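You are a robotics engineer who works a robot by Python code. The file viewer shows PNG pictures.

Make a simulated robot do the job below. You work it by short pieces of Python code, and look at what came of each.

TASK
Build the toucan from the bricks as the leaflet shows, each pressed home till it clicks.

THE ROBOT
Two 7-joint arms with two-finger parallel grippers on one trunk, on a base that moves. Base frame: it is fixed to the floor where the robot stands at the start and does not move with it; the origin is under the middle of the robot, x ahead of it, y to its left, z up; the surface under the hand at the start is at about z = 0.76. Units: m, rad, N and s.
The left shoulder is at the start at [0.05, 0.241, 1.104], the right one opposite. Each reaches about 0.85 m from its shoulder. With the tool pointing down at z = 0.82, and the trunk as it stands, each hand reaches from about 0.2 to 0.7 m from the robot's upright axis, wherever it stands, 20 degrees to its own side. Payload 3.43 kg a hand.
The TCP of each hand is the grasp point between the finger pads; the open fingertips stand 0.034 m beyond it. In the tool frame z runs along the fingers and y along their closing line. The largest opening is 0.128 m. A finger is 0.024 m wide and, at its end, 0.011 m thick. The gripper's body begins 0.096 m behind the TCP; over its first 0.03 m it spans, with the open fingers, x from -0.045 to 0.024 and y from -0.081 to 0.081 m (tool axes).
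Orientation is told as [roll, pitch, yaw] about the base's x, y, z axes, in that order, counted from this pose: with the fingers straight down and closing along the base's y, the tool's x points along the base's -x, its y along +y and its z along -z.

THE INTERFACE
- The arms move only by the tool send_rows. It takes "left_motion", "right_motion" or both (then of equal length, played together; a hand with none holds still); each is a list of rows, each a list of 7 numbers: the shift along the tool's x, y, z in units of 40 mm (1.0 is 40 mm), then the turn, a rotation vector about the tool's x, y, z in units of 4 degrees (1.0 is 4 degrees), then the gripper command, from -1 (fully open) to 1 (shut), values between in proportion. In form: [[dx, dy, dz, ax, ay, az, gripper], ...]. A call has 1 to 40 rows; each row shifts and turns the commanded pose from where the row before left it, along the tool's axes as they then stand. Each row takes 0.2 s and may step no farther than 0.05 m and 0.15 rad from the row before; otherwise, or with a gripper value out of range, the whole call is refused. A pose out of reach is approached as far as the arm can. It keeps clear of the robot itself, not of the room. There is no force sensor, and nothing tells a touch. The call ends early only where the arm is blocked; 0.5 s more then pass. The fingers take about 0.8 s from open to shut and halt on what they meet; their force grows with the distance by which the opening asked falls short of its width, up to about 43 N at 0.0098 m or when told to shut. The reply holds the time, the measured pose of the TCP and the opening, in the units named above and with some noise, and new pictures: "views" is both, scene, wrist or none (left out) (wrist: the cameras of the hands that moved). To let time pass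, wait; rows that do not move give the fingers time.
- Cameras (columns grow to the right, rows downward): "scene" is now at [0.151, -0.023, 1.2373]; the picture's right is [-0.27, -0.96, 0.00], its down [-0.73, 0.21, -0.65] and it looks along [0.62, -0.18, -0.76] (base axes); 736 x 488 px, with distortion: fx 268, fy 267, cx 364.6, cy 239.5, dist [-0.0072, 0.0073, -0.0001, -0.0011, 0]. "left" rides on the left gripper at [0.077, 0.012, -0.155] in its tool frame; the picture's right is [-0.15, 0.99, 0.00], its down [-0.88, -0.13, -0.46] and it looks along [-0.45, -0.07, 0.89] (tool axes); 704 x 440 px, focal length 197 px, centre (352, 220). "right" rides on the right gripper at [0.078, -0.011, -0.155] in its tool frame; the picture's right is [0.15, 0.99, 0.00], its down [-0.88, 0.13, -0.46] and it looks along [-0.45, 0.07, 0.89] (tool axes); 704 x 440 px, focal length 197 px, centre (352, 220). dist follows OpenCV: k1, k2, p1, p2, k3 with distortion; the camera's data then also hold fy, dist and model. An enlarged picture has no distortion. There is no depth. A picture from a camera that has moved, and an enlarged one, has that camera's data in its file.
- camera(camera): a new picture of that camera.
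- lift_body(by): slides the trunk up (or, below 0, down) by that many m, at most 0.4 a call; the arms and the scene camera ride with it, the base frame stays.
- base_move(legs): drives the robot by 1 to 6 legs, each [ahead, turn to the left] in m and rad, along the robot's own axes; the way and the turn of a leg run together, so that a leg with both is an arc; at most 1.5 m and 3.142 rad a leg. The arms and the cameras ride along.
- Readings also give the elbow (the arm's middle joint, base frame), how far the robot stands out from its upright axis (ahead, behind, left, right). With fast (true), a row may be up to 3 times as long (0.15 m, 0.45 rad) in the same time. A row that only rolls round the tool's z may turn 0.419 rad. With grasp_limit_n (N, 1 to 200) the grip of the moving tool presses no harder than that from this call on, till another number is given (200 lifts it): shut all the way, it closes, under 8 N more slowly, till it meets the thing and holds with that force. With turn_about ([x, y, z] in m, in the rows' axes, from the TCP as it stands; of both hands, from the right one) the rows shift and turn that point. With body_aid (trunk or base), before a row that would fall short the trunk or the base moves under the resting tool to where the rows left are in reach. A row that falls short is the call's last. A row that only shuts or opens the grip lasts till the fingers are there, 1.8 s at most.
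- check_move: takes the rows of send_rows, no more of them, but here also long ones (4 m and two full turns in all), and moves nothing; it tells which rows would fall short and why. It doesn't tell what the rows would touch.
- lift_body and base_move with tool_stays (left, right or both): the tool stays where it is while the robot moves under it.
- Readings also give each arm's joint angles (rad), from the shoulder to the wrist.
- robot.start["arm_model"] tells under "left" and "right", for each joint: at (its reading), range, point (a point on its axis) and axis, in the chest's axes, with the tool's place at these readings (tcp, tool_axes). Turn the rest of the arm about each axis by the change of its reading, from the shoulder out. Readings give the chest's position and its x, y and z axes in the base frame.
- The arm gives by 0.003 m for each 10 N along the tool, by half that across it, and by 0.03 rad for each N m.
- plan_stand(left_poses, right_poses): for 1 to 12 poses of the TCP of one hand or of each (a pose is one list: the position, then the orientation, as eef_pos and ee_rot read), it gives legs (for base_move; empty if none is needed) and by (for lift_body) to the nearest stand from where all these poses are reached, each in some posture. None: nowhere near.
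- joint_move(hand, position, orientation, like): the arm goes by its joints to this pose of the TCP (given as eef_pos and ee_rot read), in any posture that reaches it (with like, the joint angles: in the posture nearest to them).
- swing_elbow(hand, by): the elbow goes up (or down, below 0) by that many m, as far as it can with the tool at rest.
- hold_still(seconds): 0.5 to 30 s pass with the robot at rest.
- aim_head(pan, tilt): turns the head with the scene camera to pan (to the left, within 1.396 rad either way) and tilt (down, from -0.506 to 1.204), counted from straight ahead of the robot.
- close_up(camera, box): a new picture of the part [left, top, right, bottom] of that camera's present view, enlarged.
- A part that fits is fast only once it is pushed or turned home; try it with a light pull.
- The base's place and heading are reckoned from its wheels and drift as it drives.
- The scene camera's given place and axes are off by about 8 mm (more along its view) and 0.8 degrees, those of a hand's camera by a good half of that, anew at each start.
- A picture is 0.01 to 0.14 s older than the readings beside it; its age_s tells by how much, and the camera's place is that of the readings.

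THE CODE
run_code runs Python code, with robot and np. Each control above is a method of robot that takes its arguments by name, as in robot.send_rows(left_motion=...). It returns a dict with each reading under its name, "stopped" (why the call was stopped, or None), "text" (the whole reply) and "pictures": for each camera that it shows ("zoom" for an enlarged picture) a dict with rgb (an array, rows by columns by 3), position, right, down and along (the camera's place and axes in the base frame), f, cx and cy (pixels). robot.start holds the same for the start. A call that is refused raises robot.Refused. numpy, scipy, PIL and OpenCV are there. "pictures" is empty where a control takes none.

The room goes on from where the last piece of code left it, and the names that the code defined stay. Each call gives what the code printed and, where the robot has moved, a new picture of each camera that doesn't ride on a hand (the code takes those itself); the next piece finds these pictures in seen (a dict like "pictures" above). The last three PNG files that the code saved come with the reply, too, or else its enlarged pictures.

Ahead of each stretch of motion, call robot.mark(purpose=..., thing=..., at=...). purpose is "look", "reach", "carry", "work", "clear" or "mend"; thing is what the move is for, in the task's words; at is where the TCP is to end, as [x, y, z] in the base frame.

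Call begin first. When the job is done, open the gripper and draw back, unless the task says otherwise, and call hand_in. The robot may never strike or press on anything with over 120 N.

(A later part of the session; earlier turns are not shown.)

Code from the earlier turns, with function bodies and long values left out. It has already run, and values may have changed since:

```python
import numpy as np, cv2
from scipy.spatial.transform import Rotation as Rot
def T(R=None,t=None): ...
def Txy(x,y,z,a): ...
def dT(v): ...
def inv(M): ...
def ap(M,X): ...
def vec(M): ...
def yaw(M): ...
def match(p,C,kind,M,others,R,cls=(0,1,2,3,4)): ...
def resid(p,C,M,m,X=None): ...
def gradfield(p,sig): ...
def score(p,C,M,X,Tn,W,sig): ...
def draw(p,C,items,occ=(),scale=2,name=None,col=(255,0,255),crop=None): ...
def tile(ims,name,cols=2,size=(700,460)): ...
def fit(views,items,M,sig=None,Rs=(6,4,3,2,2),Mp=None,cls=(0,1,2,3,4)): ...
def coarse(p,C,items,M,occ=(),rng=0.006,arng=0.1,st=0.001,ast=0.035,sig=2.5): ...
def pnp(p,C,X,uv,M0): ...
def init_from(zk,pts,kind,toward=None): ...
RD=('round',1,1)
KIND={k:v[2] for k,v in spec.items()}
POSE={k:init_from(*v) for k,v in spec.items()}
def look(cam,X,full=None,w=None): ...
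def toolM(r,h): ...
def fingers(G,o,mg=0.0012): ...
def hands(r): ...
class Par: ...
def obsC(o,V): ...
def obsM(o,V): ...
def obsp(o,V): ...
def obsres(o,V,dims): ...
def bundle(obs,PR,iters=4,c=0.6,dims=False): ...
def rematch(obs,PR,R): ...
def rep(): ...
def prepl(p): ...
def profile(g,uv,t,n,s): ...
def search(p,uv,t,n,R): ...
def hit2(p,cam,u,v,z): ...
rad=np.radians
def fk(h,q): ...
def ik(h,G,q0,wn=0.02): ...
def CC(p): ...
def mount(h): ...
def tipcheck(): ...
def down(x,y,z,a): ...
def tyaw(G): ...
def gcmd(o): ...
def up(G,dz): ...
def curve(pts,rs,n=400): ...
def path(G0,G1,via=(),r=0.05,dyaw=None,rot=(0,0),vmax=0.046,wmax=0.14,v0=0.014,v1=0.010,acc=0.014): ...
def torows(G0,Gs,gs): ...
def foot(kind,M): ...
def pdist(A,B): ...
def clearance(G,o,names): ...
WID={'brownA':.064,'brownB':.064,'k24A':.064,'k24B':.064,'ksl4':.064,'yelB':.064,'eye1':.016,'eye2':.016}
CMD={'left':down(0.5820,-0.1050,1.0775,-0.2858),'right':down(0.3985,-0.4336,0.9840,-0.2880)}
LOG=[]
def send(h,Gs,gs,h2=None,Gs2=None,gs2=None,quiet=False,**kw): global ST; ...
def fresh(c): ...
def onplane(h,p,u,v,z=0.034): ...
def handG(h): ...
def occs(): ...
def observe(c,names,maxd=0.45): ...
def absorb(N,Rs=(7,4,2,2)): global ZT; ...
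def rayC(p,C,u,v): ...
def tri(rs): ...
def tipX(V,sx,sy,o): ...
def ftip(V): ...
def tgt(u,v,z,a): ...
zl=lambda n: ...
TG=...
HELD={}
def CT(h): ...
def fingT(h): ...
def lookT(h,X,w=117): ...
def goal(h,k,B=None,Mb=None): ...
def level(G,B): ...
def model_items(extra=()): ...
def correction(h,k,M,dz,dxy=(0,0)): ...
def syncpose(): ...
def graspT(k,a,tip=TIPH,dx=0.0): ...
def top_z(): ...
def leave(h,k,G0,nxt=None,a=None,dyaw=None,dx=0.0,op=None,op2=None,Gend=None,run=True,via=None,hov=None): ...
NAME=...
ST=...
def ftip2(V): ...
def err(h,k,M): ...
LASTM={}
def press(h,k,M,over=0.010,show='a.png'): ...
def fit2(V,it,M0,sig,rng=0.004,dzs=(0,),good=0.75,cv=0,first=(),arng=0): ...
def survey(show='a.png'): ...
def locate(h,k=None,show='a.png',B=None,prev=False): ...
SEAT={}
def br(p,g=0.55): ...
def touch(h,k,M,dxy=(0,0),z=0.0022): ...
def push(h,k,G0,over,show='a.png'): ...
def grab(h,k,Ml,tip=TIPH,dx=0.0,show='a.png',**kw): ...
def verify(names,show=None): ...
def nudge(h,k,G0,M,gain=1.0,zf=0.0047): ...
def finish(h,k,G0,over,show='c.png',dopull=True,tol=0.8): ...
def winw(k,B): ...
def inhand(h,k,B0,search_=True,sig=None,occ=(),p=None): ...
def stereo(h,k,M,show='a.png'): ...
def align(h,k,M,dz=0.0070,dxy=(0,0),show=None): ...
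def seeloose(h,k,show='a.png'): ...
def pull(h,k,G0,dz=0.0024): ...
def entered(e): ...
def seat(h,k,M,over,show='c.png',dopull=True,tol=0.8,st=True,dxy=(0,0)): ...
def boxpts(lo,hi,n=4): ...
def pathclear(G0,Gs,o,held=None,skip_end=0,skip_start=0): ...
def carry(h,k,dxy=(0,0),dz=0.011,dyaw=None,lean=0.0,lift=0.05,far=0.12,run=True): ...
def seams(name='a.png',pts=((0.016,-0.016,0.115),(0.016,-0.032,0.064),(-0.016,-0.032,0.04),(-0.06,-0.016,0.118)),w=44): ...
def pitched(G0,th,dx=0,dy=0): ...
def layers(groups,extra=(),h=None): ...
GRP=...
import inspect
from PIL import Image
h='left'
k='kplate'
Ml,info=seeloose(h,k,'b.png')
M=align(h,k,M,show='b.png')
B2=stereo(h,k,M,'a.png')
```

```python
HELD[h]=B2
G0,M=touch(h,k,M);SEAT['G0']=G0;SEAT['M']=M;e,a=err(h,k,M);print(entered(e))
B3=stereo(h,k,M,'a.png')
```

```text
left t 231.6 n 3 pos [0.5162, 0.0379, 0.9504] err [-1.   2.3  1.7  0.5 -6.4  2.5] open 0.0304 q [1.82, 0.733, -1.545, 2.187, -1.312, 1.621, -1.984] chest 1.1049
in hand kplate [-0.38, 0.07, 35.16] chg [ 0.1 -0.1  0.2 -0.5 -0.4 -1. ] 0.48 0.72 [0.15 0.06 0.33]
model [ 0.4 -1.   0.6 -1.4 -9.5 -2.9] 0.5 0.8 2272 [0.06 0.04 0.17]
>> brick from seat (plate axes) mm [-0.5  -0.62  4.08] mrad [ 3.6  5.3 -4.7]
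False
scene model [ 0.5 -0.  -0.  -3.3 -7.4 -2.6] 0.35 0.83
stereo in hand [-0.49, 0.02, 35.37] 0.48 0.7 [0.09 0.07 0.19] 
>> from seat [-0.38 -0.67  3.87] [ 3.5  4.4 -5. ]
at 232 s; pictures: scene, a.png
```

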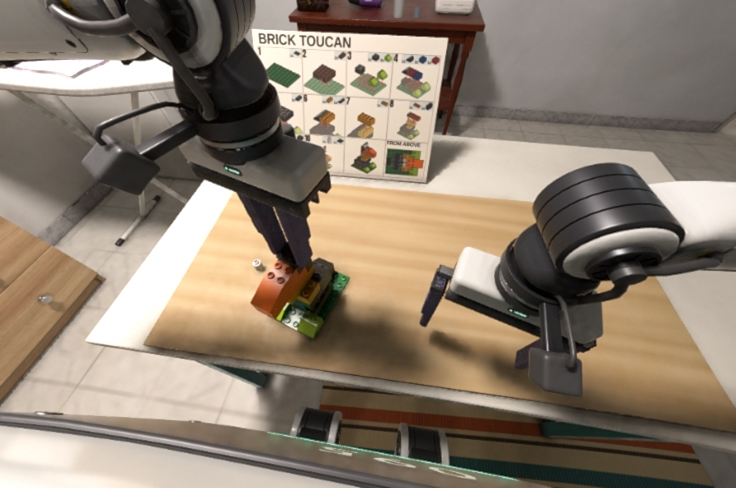

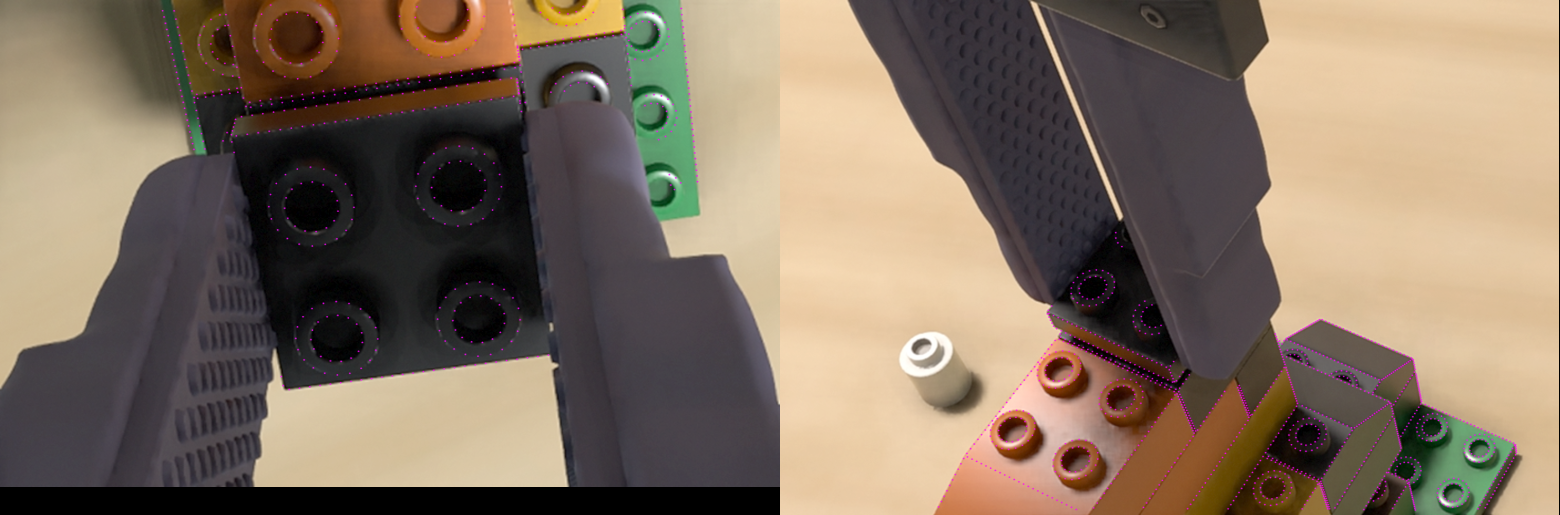

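```python
G0,M=nudge(h,k,G0,M,gain=0.9);SEAT['G0']=G0;SEAT['M']=M;e,a=err(h,k,M);print(entered(e))
B3=stereo(h,k,M,'a.png')
```

```text
left t 232.5 n 3 pos [0.5182, 0.0371, 0.95] err [ 0.3  1.3  1.3  0.5 -2.8  3.5] open 0.0304 q [1.817, 0.733, -1.545, 2.183, -1.312, 1.621, -1.988] chest 1.1049
in hand kplate [-0.38, 0.07, 35.17] chg [-0.  -0.  -0.   0.1 -0.1  0.8] 0.46 0.67 [0.15 0.06 0.34]
model [-0.3 -0.7  1.1 -1.1 -7.4 -2.5] 0.47 0.81 2276 [0.06 0.04 0.17]
>> brick from seat (plate axes) mm [-0.31  0.05  3.09] mrad [ 1.9  6.4 -3. ]
True
scene model [ 0.9 -0.2 -0.  -1.7 -6.4 -3.1] 0.34 0.85
stereo in hand [-0.4, 0.05, 35.14] 0.47 0.7 [0.09 0.07 0.2 ] 
>> from seat [-0.29  0.03  3.12] [ 2.1  6.3 -3.4]
at 233 s; pictures: scene, a.png
```

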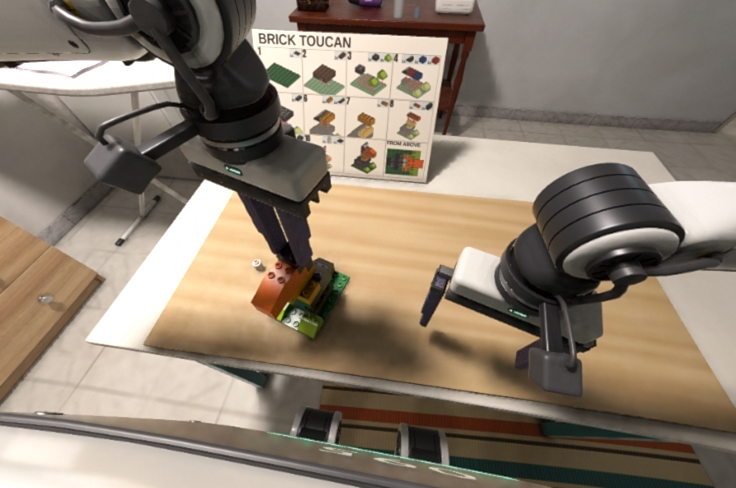

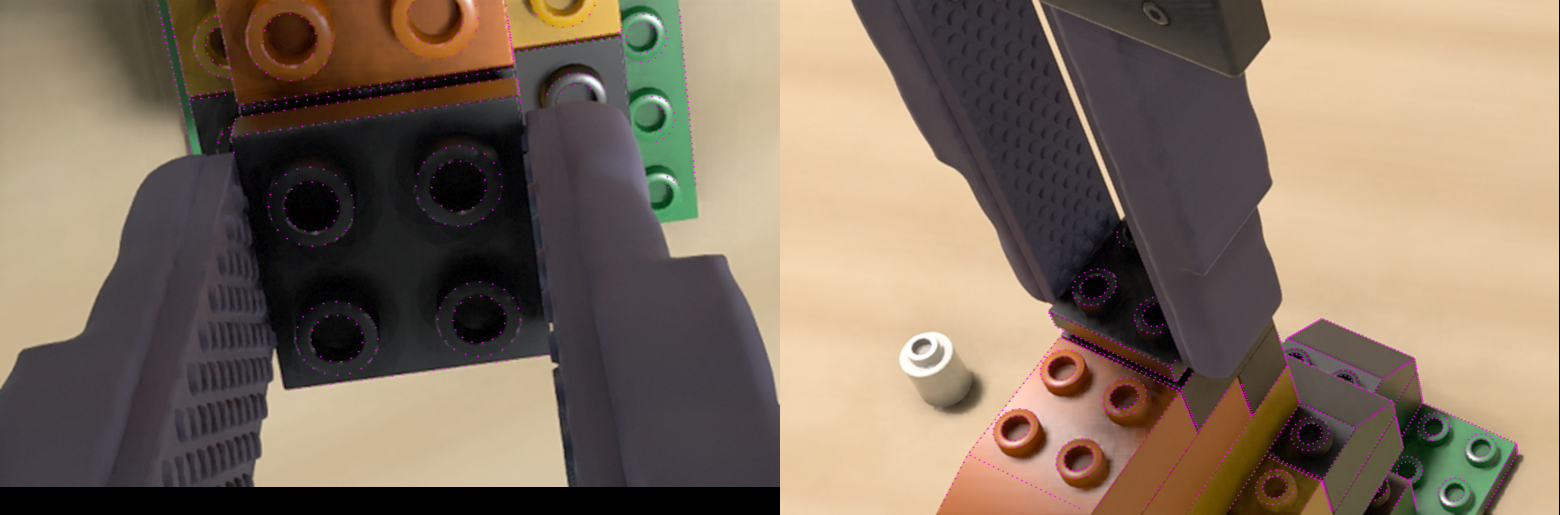

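```python
Rb=POSE['base'][:3,:3]
for hh,Gc,Gm,t in LOG[-60:]:
    e=np.r_[Rb.T@(Gm[:3,3]-Gc[:3,3]),Rb.T@Rot.from_matrix(Gm[:3,:3]@Gc[:3,:3].T).as_rotvec()]*1000
    loc=ap(inv(POSE['base']),Gc[:3,3])*1000
    if abs(loc[1])<30 and abs(loc[0])<70: print(hh,t,np.round(loc,1),np.round(e,1))
```

```text
right 145.8 [ 13.3   1.6 103.2] [-0.2 -0.9  1.   2.   3.  -0.2]
right 154.3 [-23.8   0.3 116.3] [0.5 0.1 0.2 1.  2.  3.5]
right 154.9 [-1.980e+01  1.000e-01  1.102e+02] [-0.1 -0.2  0.1 -4.   2.   2.6]
right 155.6 [-19.5   0.7 106.9] [-0.6 -0.1  1.3  2.   2.   1.9]
right 156.6 [-19.5   0.7  94.2] [-1.3 -0.3  9.5  2.   2.   1.9]
right 157.5 [-19.5   0.7 107.5] [ 0.2 -0.8 -0.9 -2.   4.   4.9]
right 158.3 [-19.5   0.7 104.2] [-0.5 -0.7  1.3  0.   4.  -2.1]
right 166.6 [-11.5   0.3 135.6] [ 0.1  1.2  1.4 -1.   4.  -0.9]
right 167.2 [-11.6  -0.8 128.4] [-1.   0.9  0.1 -1.   4.  -1.6]
right 168.0 [-10.8   0.6 126.3] [ 0.3  0.6  2.1 -1.   2.  -4.8]
right 169.0 [-1.110e+01 -1.000e-01  1.263e+02] [-0.8  0.7  0.6 -1.   4.  -4.8]
right 169.9 [-1.110e+01 -1.000e-01  1.146e+02] [-1.   1.7  9.   5.   1.  -4.8]
right 170.7 [-1.110e+01 -1.000e-01  1.269e+02] [ 0.3 -1.5  0.6  1.   6.  -2.8]
right 171.5 [-1.110e+01 -1.000e-01  1.236e+02] [-0.1  0.2 -0.2  1.   5.  -3.8]
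right 179.1 [  4.1  -0.4 154.8] [-0.7 -1.1  2.1 -0.  -1.   2.6]
right 179.7 [  4.2   0.9 148.5] [ 0.3 -1.  -0.2  1.  -0.  -1. ]
right 180.6 [  3.9   0.7 145. ] [-0.2 -0.7  1.9  3.  -0.  -1.6]
right 181.4 [  4.4   0.8 145. ] [-0.9 -0.2  2.5  1.  -0.  -1.6]
right 182.0 [  4.4   0.8 136.8] [-2.1 -0.6  5.4  7.  -3.1 -4.6]
right 182.8 [  4.4   0.8 145.2] [-0.1 -0.6 -0.1  1.   1.  -0.6]
right 184.2 [  4.4   0.8 142.3] [ 1.2 -0.4 -0.7  1.   1.  -0.6]
right 193.6 [-28.7   0.2 156.4] [-1.7 -1.1 -0.6  4.  -1.  -5.5]
right 194.2 [-24.1   0.7 151.7] [-0.7  1.1 -1.   2.   2.  -1.9]
right 195.0 [-24.   -0.  147.8] [-0.1 -0.8 -0.1  2.  -0.  -1.7]
right 195.9 [-24.   -0.  136.6] [ 0.9 -0.9  7.4  6.  -3.  -2.7]
right 196.7 [-24.  -0. 148.] [ 0.9 -1.4  1.   1.  -1.  -1.7]
right 197.6 [-24.   -0.  145.1] [-0.6 -0.8  2.7  3.   1.  -1.7]
right 206.8 [ -0.9  -0.5 173.9] [ 0.9 -0.2  2.4  2.   6.  -1.5]
right 207.4 [ -1.3  -0.8 168.1] [ 0.4 -1.2  0.7  1.   4.   1.6]
right 208.4 [ -1.4   0.3 164.3] [-0.5 -0.7  1.3  2.   5.  -0.8]
right 209.1 [ -1.4   0.3 154.6] [-0.9 -0.5  8.3  2.  -2.  -2.8]
right 209.8 [ -1.4   0.3 164.5] [ 0.4 -1.2  0.8 -0.  -2.  -0.8]
right 210.7 [ -1.4   0.3 161.6] [-1.  -0.7  1.1 -0.  -2.  -0.8]
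right 217.1 [-3.920e+01 -1.000e-01  1.742e+02] [-0.8  1.4  0.2  1.  -2.   1.6]
right 217.6 [-33.8  -0.5 168.8] [-0.7  0.4  0.1 -0.  -2.   2.7]
right 218.5 [-34.3  -0.3 164.7] [ 0.4 -0.5  1.8 -2.  -3.   5.5]
right 219.3 [-34.3  -0.3 152. ] [-0.6  1.1  9.9 -3.   4.   1.5]
right 220.1 [-34.3  -0.3 164. ] [-0.6 -0.3  0.2 -2.  -2.   2.5]
right 221.4 [-34.5  -0.3 149. ] [-1.4 -1.2 13.   4.  -2.   2.6]
right 221.8 [-32.5  -0.6 149. ] [-3.3 -0.9 13.   4.   3.   2.6]
right 222.4 [-33.6  -0.3 161.5] [ 0.7 -0.2  0.7  2.  -2.   1.5]
right 223.3 [-33.6  -0.3 161.5] [ 0.8 -0.1  1.   3.  -2.   1.5]
left 230.2 [-4.000e-01 -1.000e-01  1.869e+02] [ 0.9  0.9  1.5  1.  -1.   1. ]
left 230.8 [ -1.7  -1.4 181.9] [ 0.3  1.8  0.3  2.  -1.   3.9]
left 231.6 [ -1.3  -1.9 178.1] [-2.1  1.3  1.7  4.  -5.   2.5]
left 232.5 [ -0.9  -1.3 178.1] [-0.4  1.2  1.3  2.  -2.   3.5]
at 233 s; pictures: none, as the robot has not moved
```

```python
G0=G0.copy();G0[:3,3]+=Rb@np.array([0.0008,0.0003,0]);SEAT['G0']=G0
M=push(h,k,G0,0.011,'b.png');SEAT['M']=M
hh,Gc,Gm,t=LOG[-1];print(np.round(np.r_[Rb.T@(Gm[:3,3]-Gc[:3,3]),Rb.T@Rot.from_matrix(Gm[:3,:3]@Gc[:3,:3].T).as_rotvec()]*1000,1))
B3=stereo(h,k,M,'a.png')
```

```text
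left t 233.3 n 3 pos [0.5189, 0.0372, 0.9448] err [ 0.2  1.5  9.3 -0.  -3.6  3.5] open 0.0304 q [1.805, 0.733, -1.55, 2.182, -1.328, 1.616, -1.991] chest 1.1062
in hand kplate [-0.4, 0.02, 35.21] chg [-0.   0.  -0.   0.  -0.  -0.2] 0.56 0.67 [0.16 0.06 0.35]
model [ 1.2 -1.   1.3  1.6 -1.5 -1.5] 0.39 0.83 2375 [0.06 0.04 0.15]
>> brick from seat (plate axes) mm [-0.24  0.03 -0.34] mrad [-0.9 -3.4 -3.6]
[-0.7  1.4  9.3  2.  -3.   3.5]
scene model [ 0.8 -0.2  0.1  1.7 -0.4 -1.4] 0.31 0.85
stereo in hand [-0.49, -0.01, 35.35] 0.44 0.68 [0.1  0.07 0.2 ] 
>> from seat [-0.15 -0.   -0.47] [-1.  -3.8 -3.8]
at 233 s; pictures: scene, b.png, a.png
```

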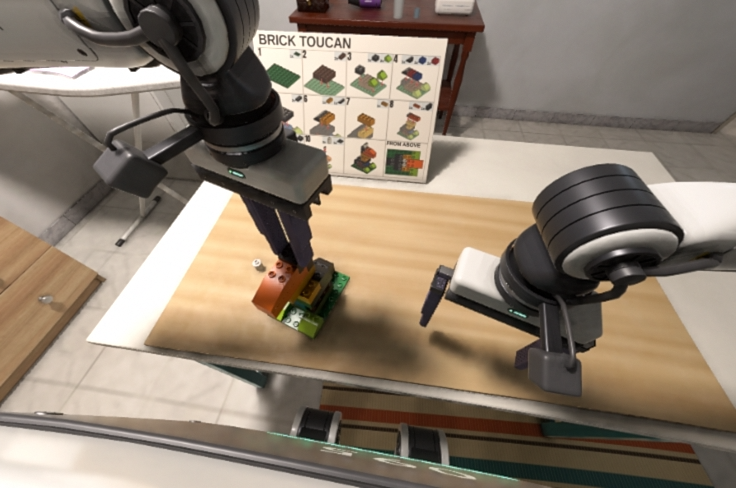

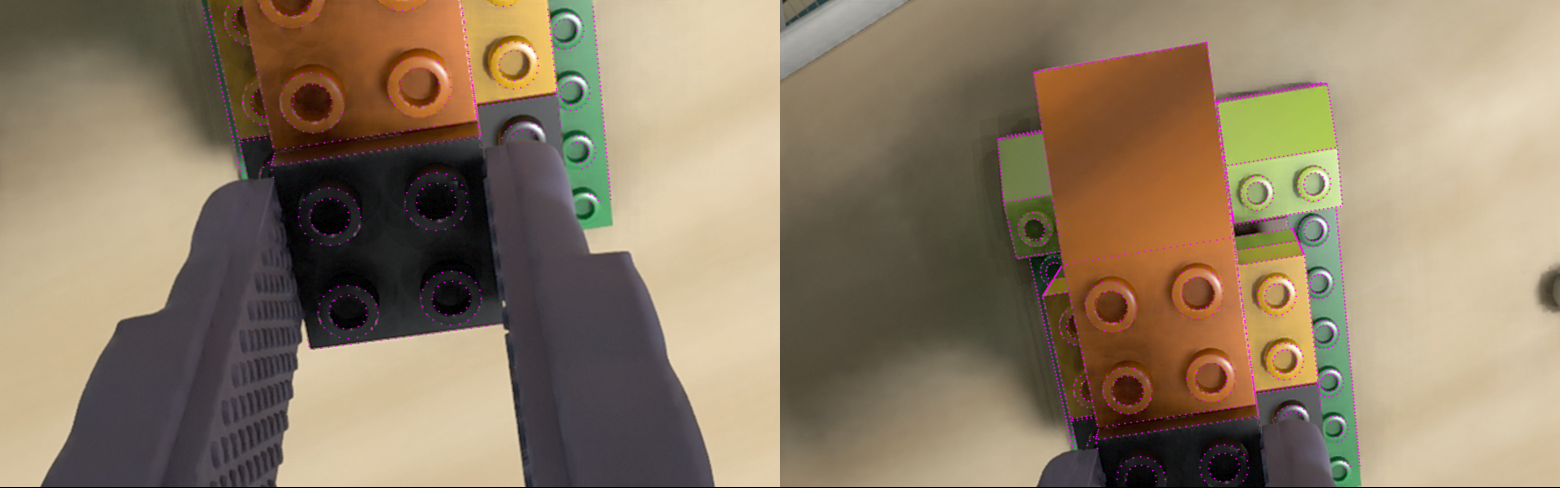

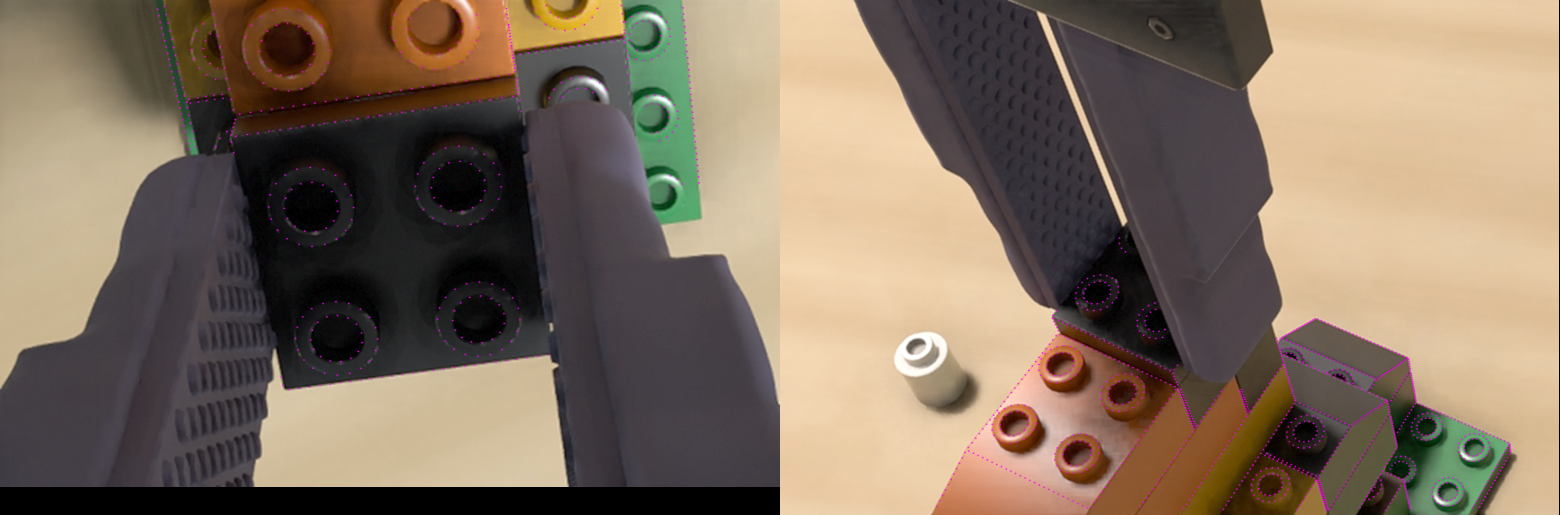

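```python
Ms=layers(GRP)
seams('a.png')
```

```text
all [ 0.8 -0.2  0.2  1.7 -0.7 -1.8] 0.37 0.81
['base', 'brownA', 'brownB', 'limeA', 'limeB', 'k22A', 'ksl2'] [-0.01 -0.01 -0.03 -2.07  3.94  1.95] 0.34 0.83 [0.2  1.85 1.4 ]
['k24A', 'k24B', 'ksl4', 'yelB'] [ 0.   -0.05 -0.07  0.19 -0.09 -3.37] 0.33 0.85 [0.43 2.1  2.19]
['yelA', 'k12', 'or25', 'k22B'] [-0.08  0.07 -0.34  0.97 -0.27 -2.03] 0.28 0.66 [0.42 4.71 3.71]
['beak'] [-0.09 -0.04  0.28  1.79  4.36 -4.57] 0.36 0.81 [0.26 3.57 4.1 ]
at 233 s; pictures: a.png
```

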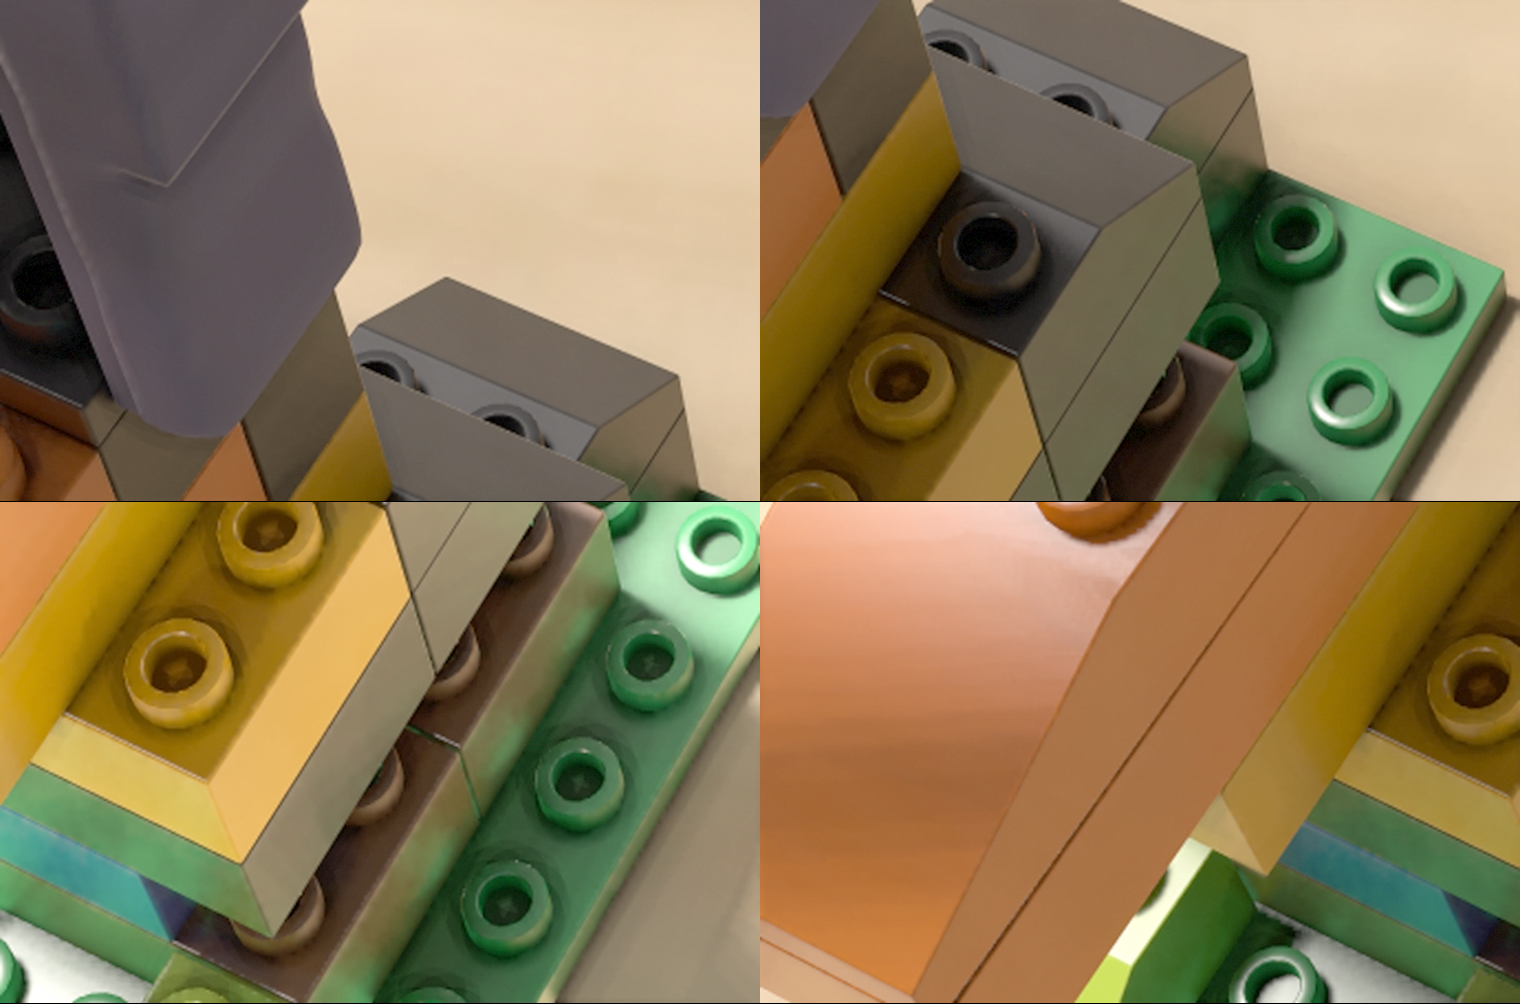

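```python
ok=pull(h,k,G0,dz=0.0018);print(ok)
B3=stereo(h,k,LASTM[h],'a.png')
```

```text
in hand kplate [-0.38, 0.03, 35.18] chg [ 0.  -0.   0.   0.1 -0.2  0.5] 0.42 0.69 [0.16 0.06 0.36]
model [-0.4  0.5  1.8  1.2  2.6 -3.2] 0.38 0.83 2350 [0.06 0.04 0.16]
>> brick from seat (plate axes) mm [-0.27  0.07 -0.17] mrad [-1.4 -2.9 -2.7]
hand rose 2.5 gap grew 0.17
True
scene model [ 0.2  0.1  1.4  1.   2.1 -1.8] 0.32 0.85
stereo in hand [-0.53, -0.03, 35.44] 0.46 0.67 [0.1  0.07 0.2 ] 
>> from seat [-0.12  0.01 -0.43] [-1.3 -3.4 -2.7]
at 234 s; pictures: scene, a.png
```

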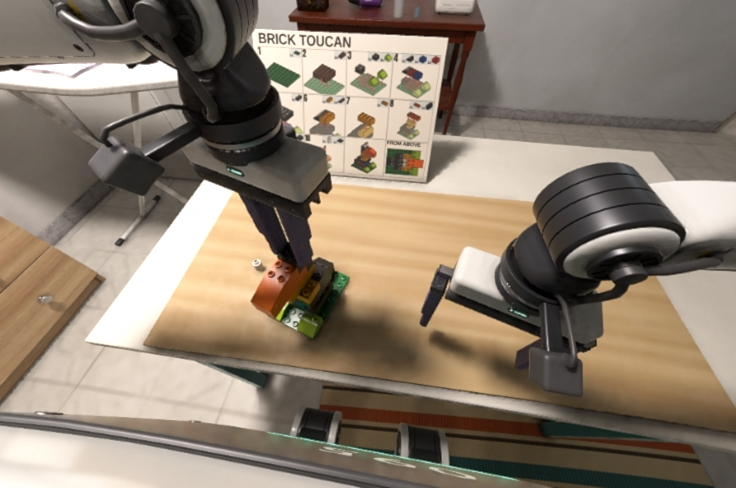

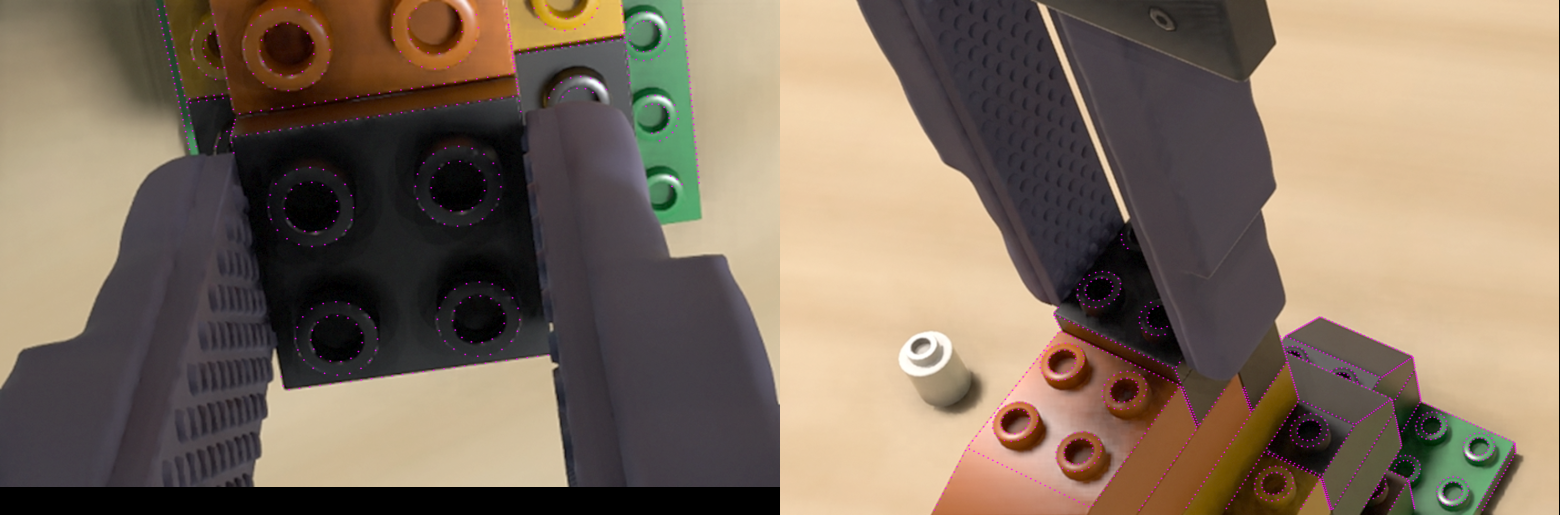

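```python
TG['eye2']=T(t=[-0.008,0.008,0.1472]);TG['eye1']=T(t=[-0.008,-0.008,0.1472])   # far one first, so the hand camera sees the second
_goal0=goal
PSI={'eye2':rad(0),'eye1':yaw(POSE['base'])+np.pi/2}
def goal(h,k,B=None,Mb=None):
    if KIND[k]!=RD: return _goal0(h,k,B,Mb)
    B=HELD[h] if B is None else B;Mb=POSE['base'] if Mb is None else Mb
    L=T(t=TG[k][:3,3]);d=PSI[k]-tyaw(Mb@L@inv(B));TG[k]=L@Txy(0,0,0,d)
    return Mb@TG[k]@inv(B)
print(WID,np.round(POSE['eye2'][:3,3],4),np.round(POSE['eye1'][:3,3],4))
Gs,gs=leave(h,k,G0,'eye2',0,op2=0.036,run=False)
c=pathclear(CMD[h],Gs,0.040);print(c,[np.round(G[:3,3],3).tolist() for G in Gs],np.round(gs,2))
if min(c[3:])>=12:
    robot.mark(purpose='reach',thing=NAME['eye2'],at=[float(x) for x in Gs[-1][:3,3]])
    send(h,Gs,gs);verify(['kplate','beak'],'a.png')
```

```text
{'brownA': 0.064, 'brownB': 0.064, 'k24A': 0.064, 'k24B': 0.064, 'ksl4': 0.064, 'yelB': 0.064, 'eye1': 0.016, 'eye2': 0.016} [0.5944 0.1336 0.7706] [0.8555 0.1708 0.7706]
[3, 15, 26, 24, 40, 42, 41, 34] [[0.519, 0.036, 0.966], [0.531, 0.052, 0.986], [0.556, 0.084, 0.981], [0.573, 0.105, 0.953], [0.582, 0.117, 0.917], [0.591, 0.129, 0.881], [0.594, 0.133, 0.854], [0.594, 0.134, 0.839]] [0.34 0.44 0.44 0.44 0.44 0.44 0.44 0.44]
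left t 236.8 n 8 pos [0.5959, 0.137, 0.8391] err [ 1.5  3.4  0.5  2.  -0.  -1. ] open 0.0357 q [1.614, 1.061, -1.723, 2.103, -1.611, 1.463, -1.813] chest 1.1031
model moved [ 0.7  0.2 -0.4  0.4 -0.5 -2.4] 0.3 0.86
model at [0.5201 0.0362 0.7702] -33.67
heights {'kplate': (np.float64(-0.13), 0.85), 'beak': (np.float64(0.17), 0.82)}
at 237 s; pictures: scene, a.png
```

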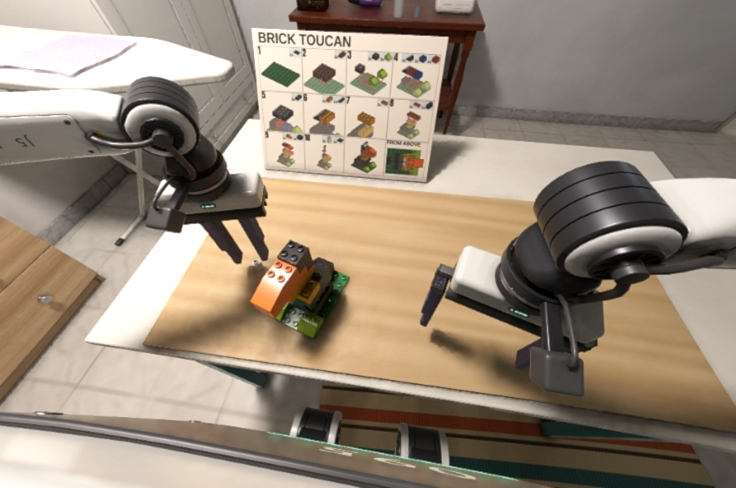

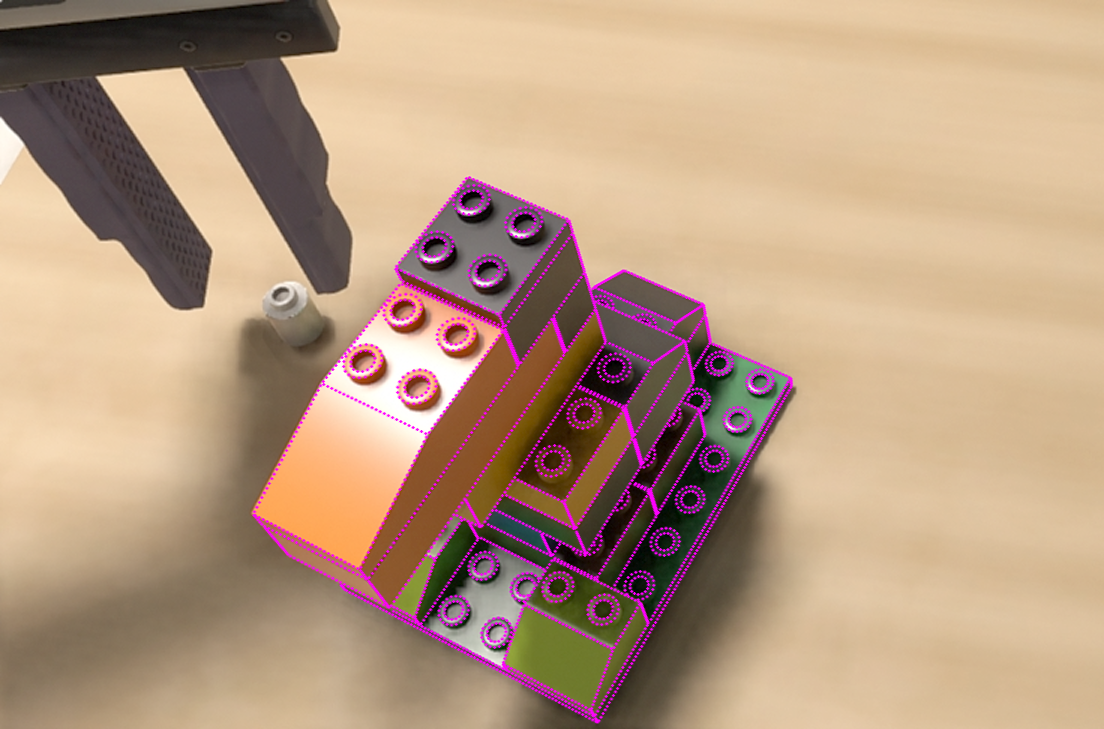

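```python
k='eye2'
Ml,info=seeloose(h,k,'b.png')
Mw=handG(h)@Ml;print(np.round(Mw[:3,3],4))
Ms=layers(GRP)
fresh('left');fresh('right')
tile([br(look('left',ap(POSE['base'],np.array([-0.015,0.016,0.07])),w=230),.7),br(look('right',ap(POSE['base'],np.array([0,-0.032,0.05])),w=150),.7)],'c.png',2,(780,488))
```

```text
loose eye2 in tool [ 1.8 -1.6 68. ] chg [ 0.3 -0.3  0.1 -0.2 -0.1 -0. ] 0.42 0.85
[0.5948 0.1333 0.7707]
all [-0.  -0.  -0.1  1.3 -0.8 -0.3] 0.36 0.84
['base', 'brownA', 'brownB', 'limeA', 'limeB', 'k22A', 'ksl2'] [-0.12 -0.12  0.29 -2.16  4.14  2.19] 0.31 0.86 [0.19 1.82 1.37]
['k24A', 'k24B', 'ksl4', 'yelB'] [ 0.01 -0.09  0.04 -0.09 -1.24 -2.07] 0.34 0.85 [0.43 2.09 2.06]
['yelA', 'k12', 'or25', 'k22B'] [-0.18 -0.02 -0.05  1.74 -0.12 -1.53] 0.19 0.94 [0.34 3.17 3.68]
['beak'] [-0.14 -0.08  0.5   4.93  7.3  -2.09] 0.26 0.84 [0.25 3.13 4.  ]
at 237 s; pictures: b.png, c.png
```

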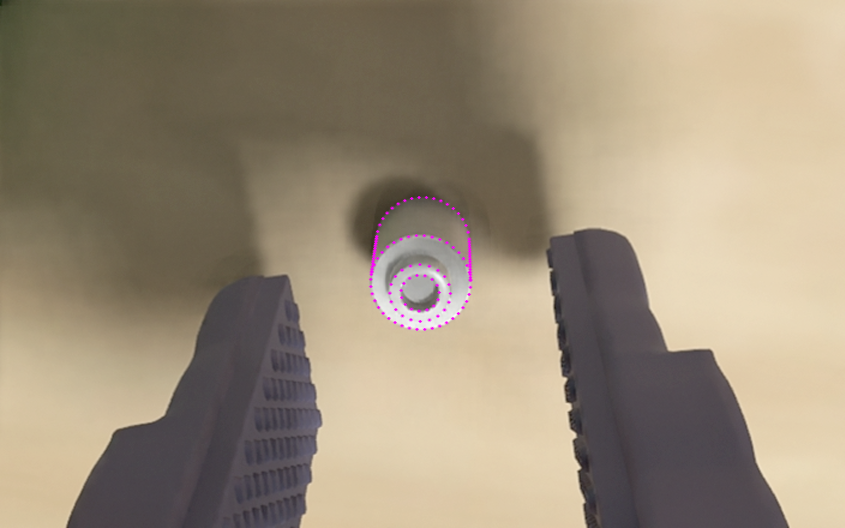

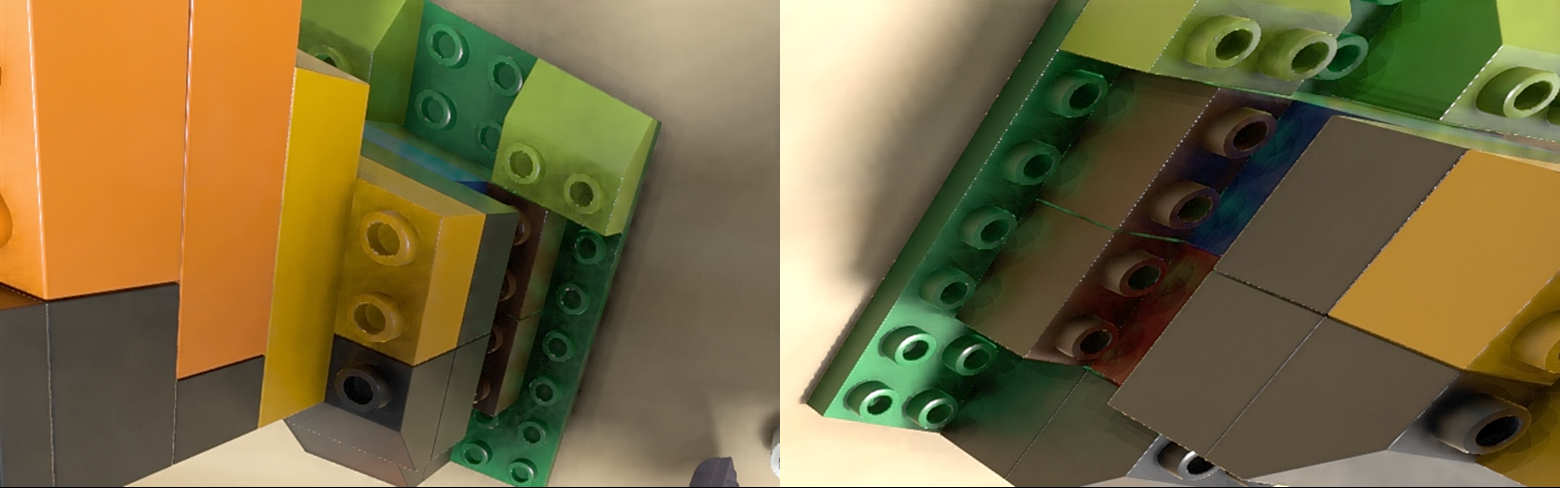

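```python
fresh('left')
pts=[(0.004,0.016,0.1216),(-0.018,0.016,0.1216),(-0.05,0.016,0.1216),(-0.075,0.016,0.1216)]
ps=[]
for X in pts:
    try: ps.append(look('left',ap(POSE['base'],np.array(X)),w=70))
    except Exception as e: print(X,e)
tile([br(p,.8) for p in ps],'a.png',2,(780,488))
Image.fromarray(robot.camera(camera='left')['pictures']['left']['rgb']).resize((1408,880),Image.LANCZOS).save('b.png')
```

```text
at 237 s; pictures: a.png, b.png
```

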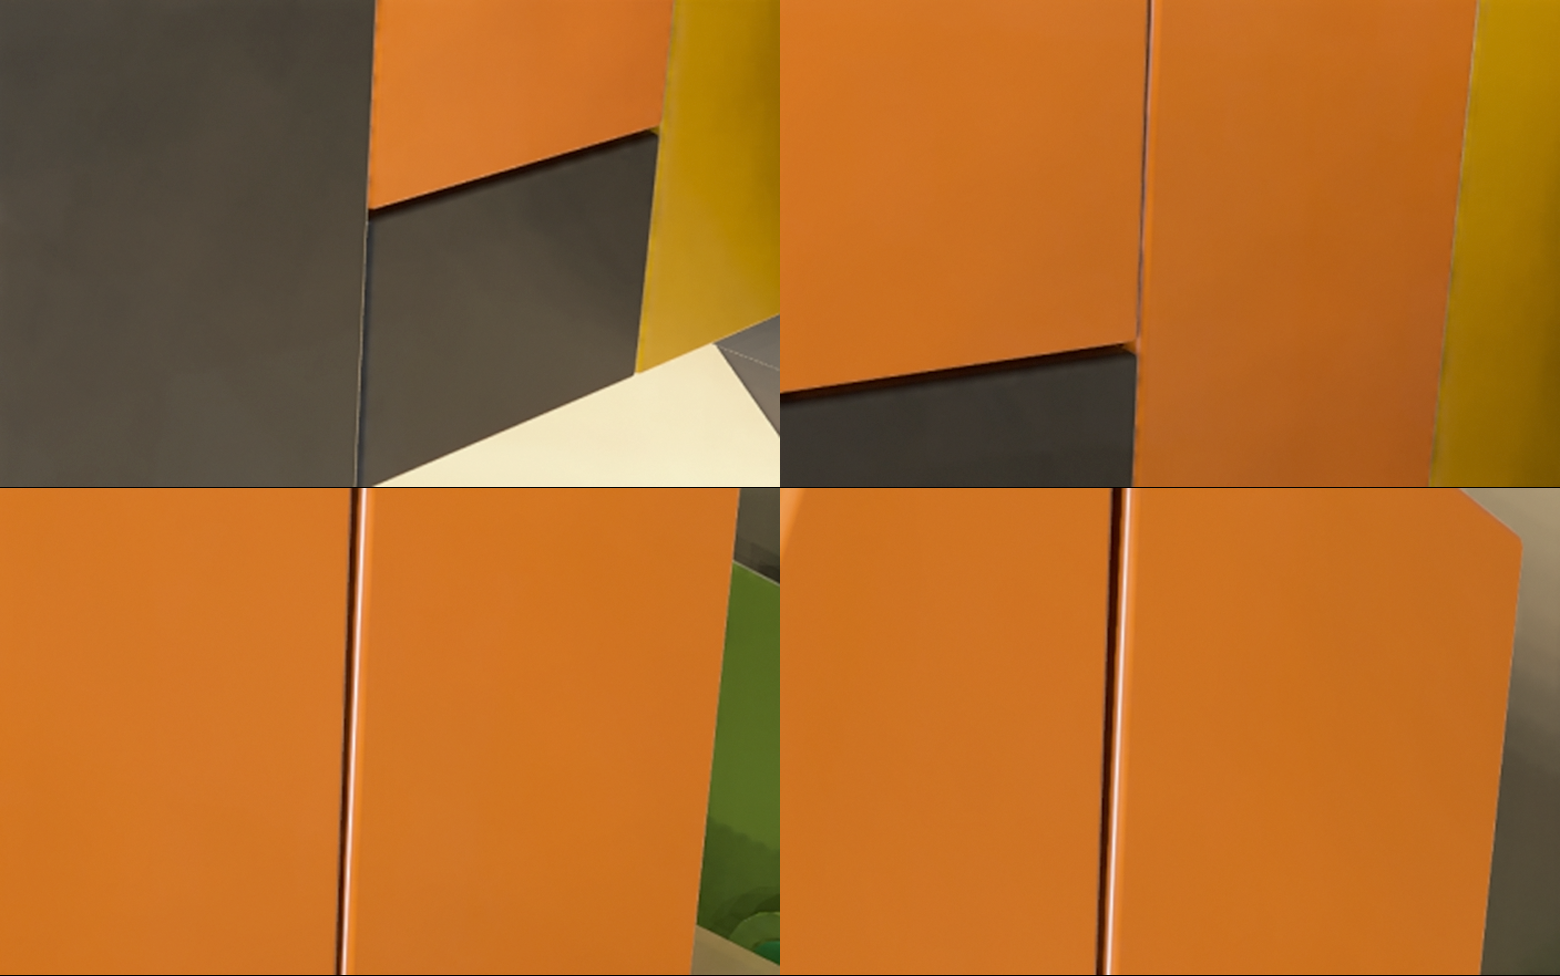

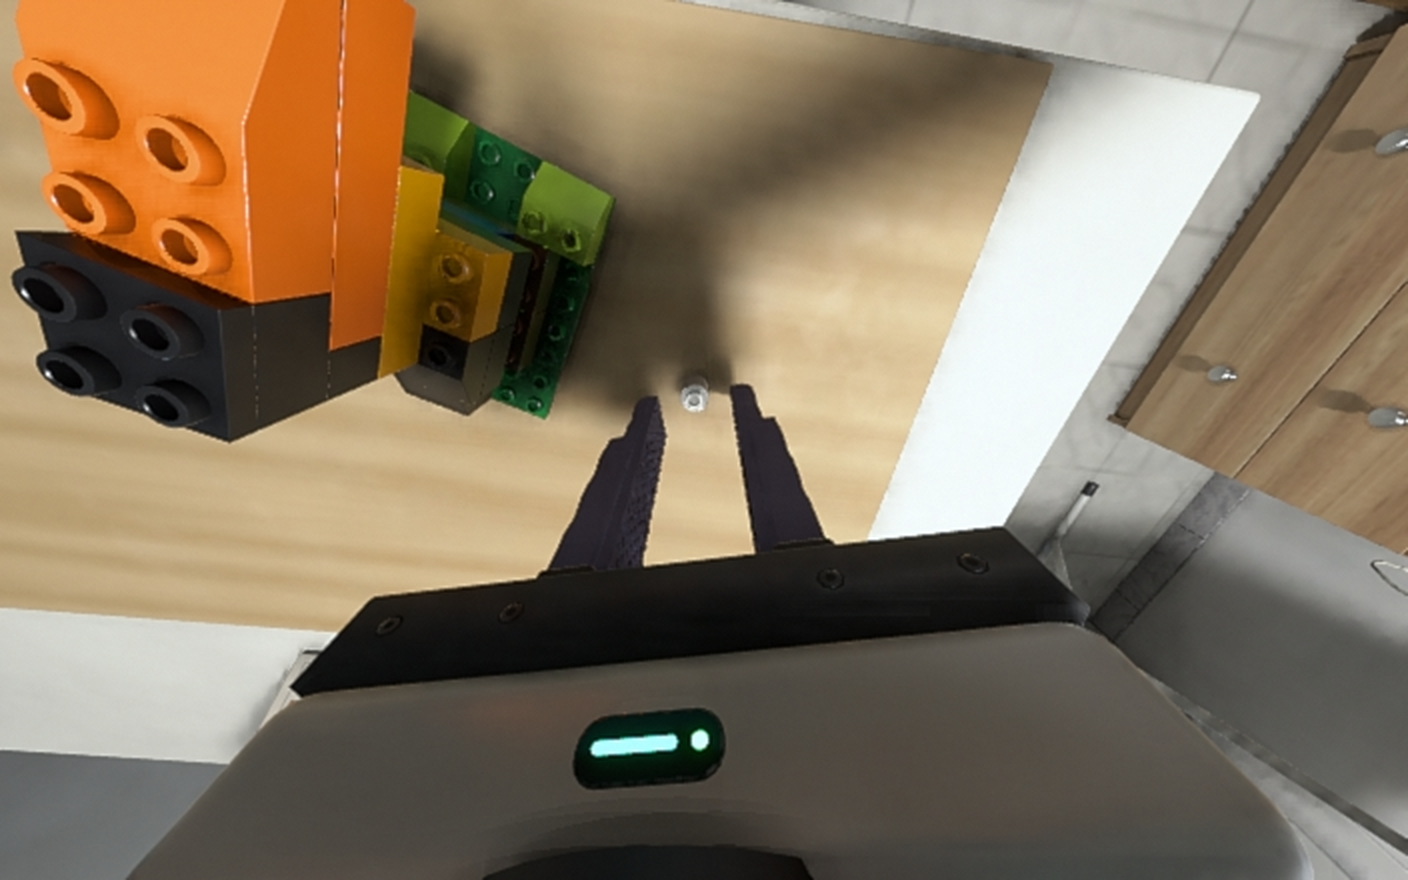

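```python
Gg=graspT('eye2',0,0.0075);print(pathclear(CMD[h],[Gg],0.036))
grab(h,k,Ml,tip=0.0075,dx=0.0,show='a.png')
print(ST['left_opening'],np.round(HELD[h],4))
carry(h,k,run=False)
```

```text
[31]
left t 238.3 n 3 pos [0.5935, 0.1334, 0.8114] err [ 0.8  1.4 -0.7 -2.  -0.   6. ] open 0.0144 q [1.557, 1.051, -1.749, 2.098, -1.674, 1.412, -1.791] chest 1.1031
in hand eye2 [-0.43, 0.06, 41.0] chg [ 0.4  0.1  0.5 -2.4 -4.9 -0. ] 0.41 0.79 [0.24 0.1  0.6 ]
0.0144 [[-1.0e+00  7.0e-04  4.9e-03 -4.0e-04]
 [ 7.0e-04  1.0e+00  2.4e-03  1.0e-04]
 [-4.9e-03  2.4e-03 -1.0e+00  4.1e-02]
 [ 0.0e+00  0.0e+00  0.0e+00  1.0e+00]]
clear [28, 32, 59, 65, 47, 26, 19, 7]
at 238 s; pictures: scene, a.png
```

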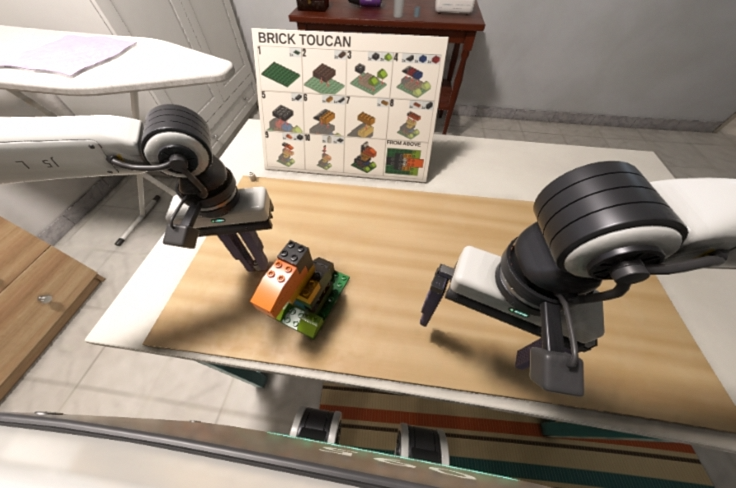

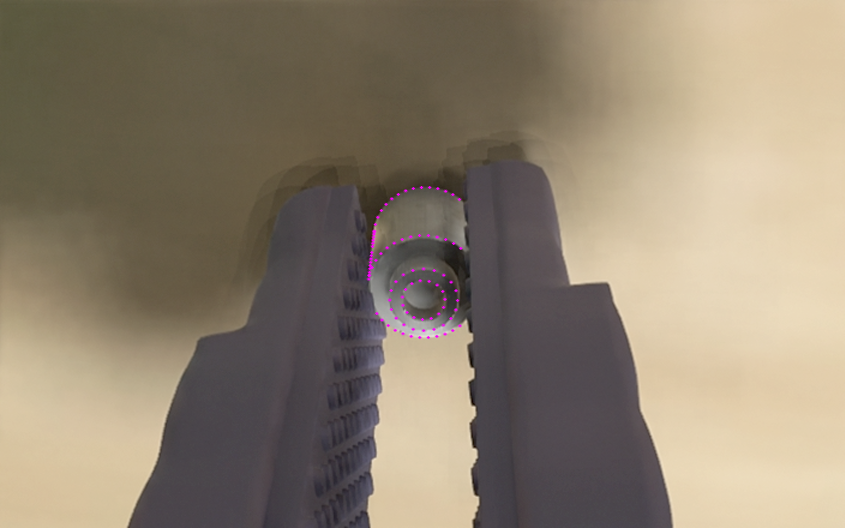

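```python
carry(h,k)
M=locate(h,k,show='b.png')
B2=stereo(h,k,M,'a.png')
```

```text
clear [28, 32, 59, 65, 47, 26, 19, 7]
left t 240.3 n 8 pos [0.5177, 0.0486, 0.9675] err [ 0.3  1.3 -2.3 -2.  -0.   6. ] open 0.0144 q [1.895, 0.77, -1.559, 2.189, -1.243, 1.63, -1.419] chest 1.1029
in hand eye2 [-0.41, 0.09, 41.0] chg [-0.   0.  -0.  -0.6  2.4  0. ] 0.42 0.76 [0.24 0.1  0.59]
model [ 0.2  0.3 -1.3  2.5 -1.4  0.4] 0.42 0.81 3320 [0.06 0.04 0.16]
>> brick from seat (plate axes) mm [-0.74  1.37  8.66] mrad [-2.6 -2.4  7.3]
scene model [-0.  -0.  -0.2  1.5 -1.1  0.3] 0.33 0.86
stereo in hand [-0.83, -0.03, 41.96] 0.47 0.75 [0.15 0.08 0.31] 
>> from seat [-0.33  1.5   7.69] [-3.6 -2.2  7.3]
at 240 s; pictures: scene, b.png, a.png
```

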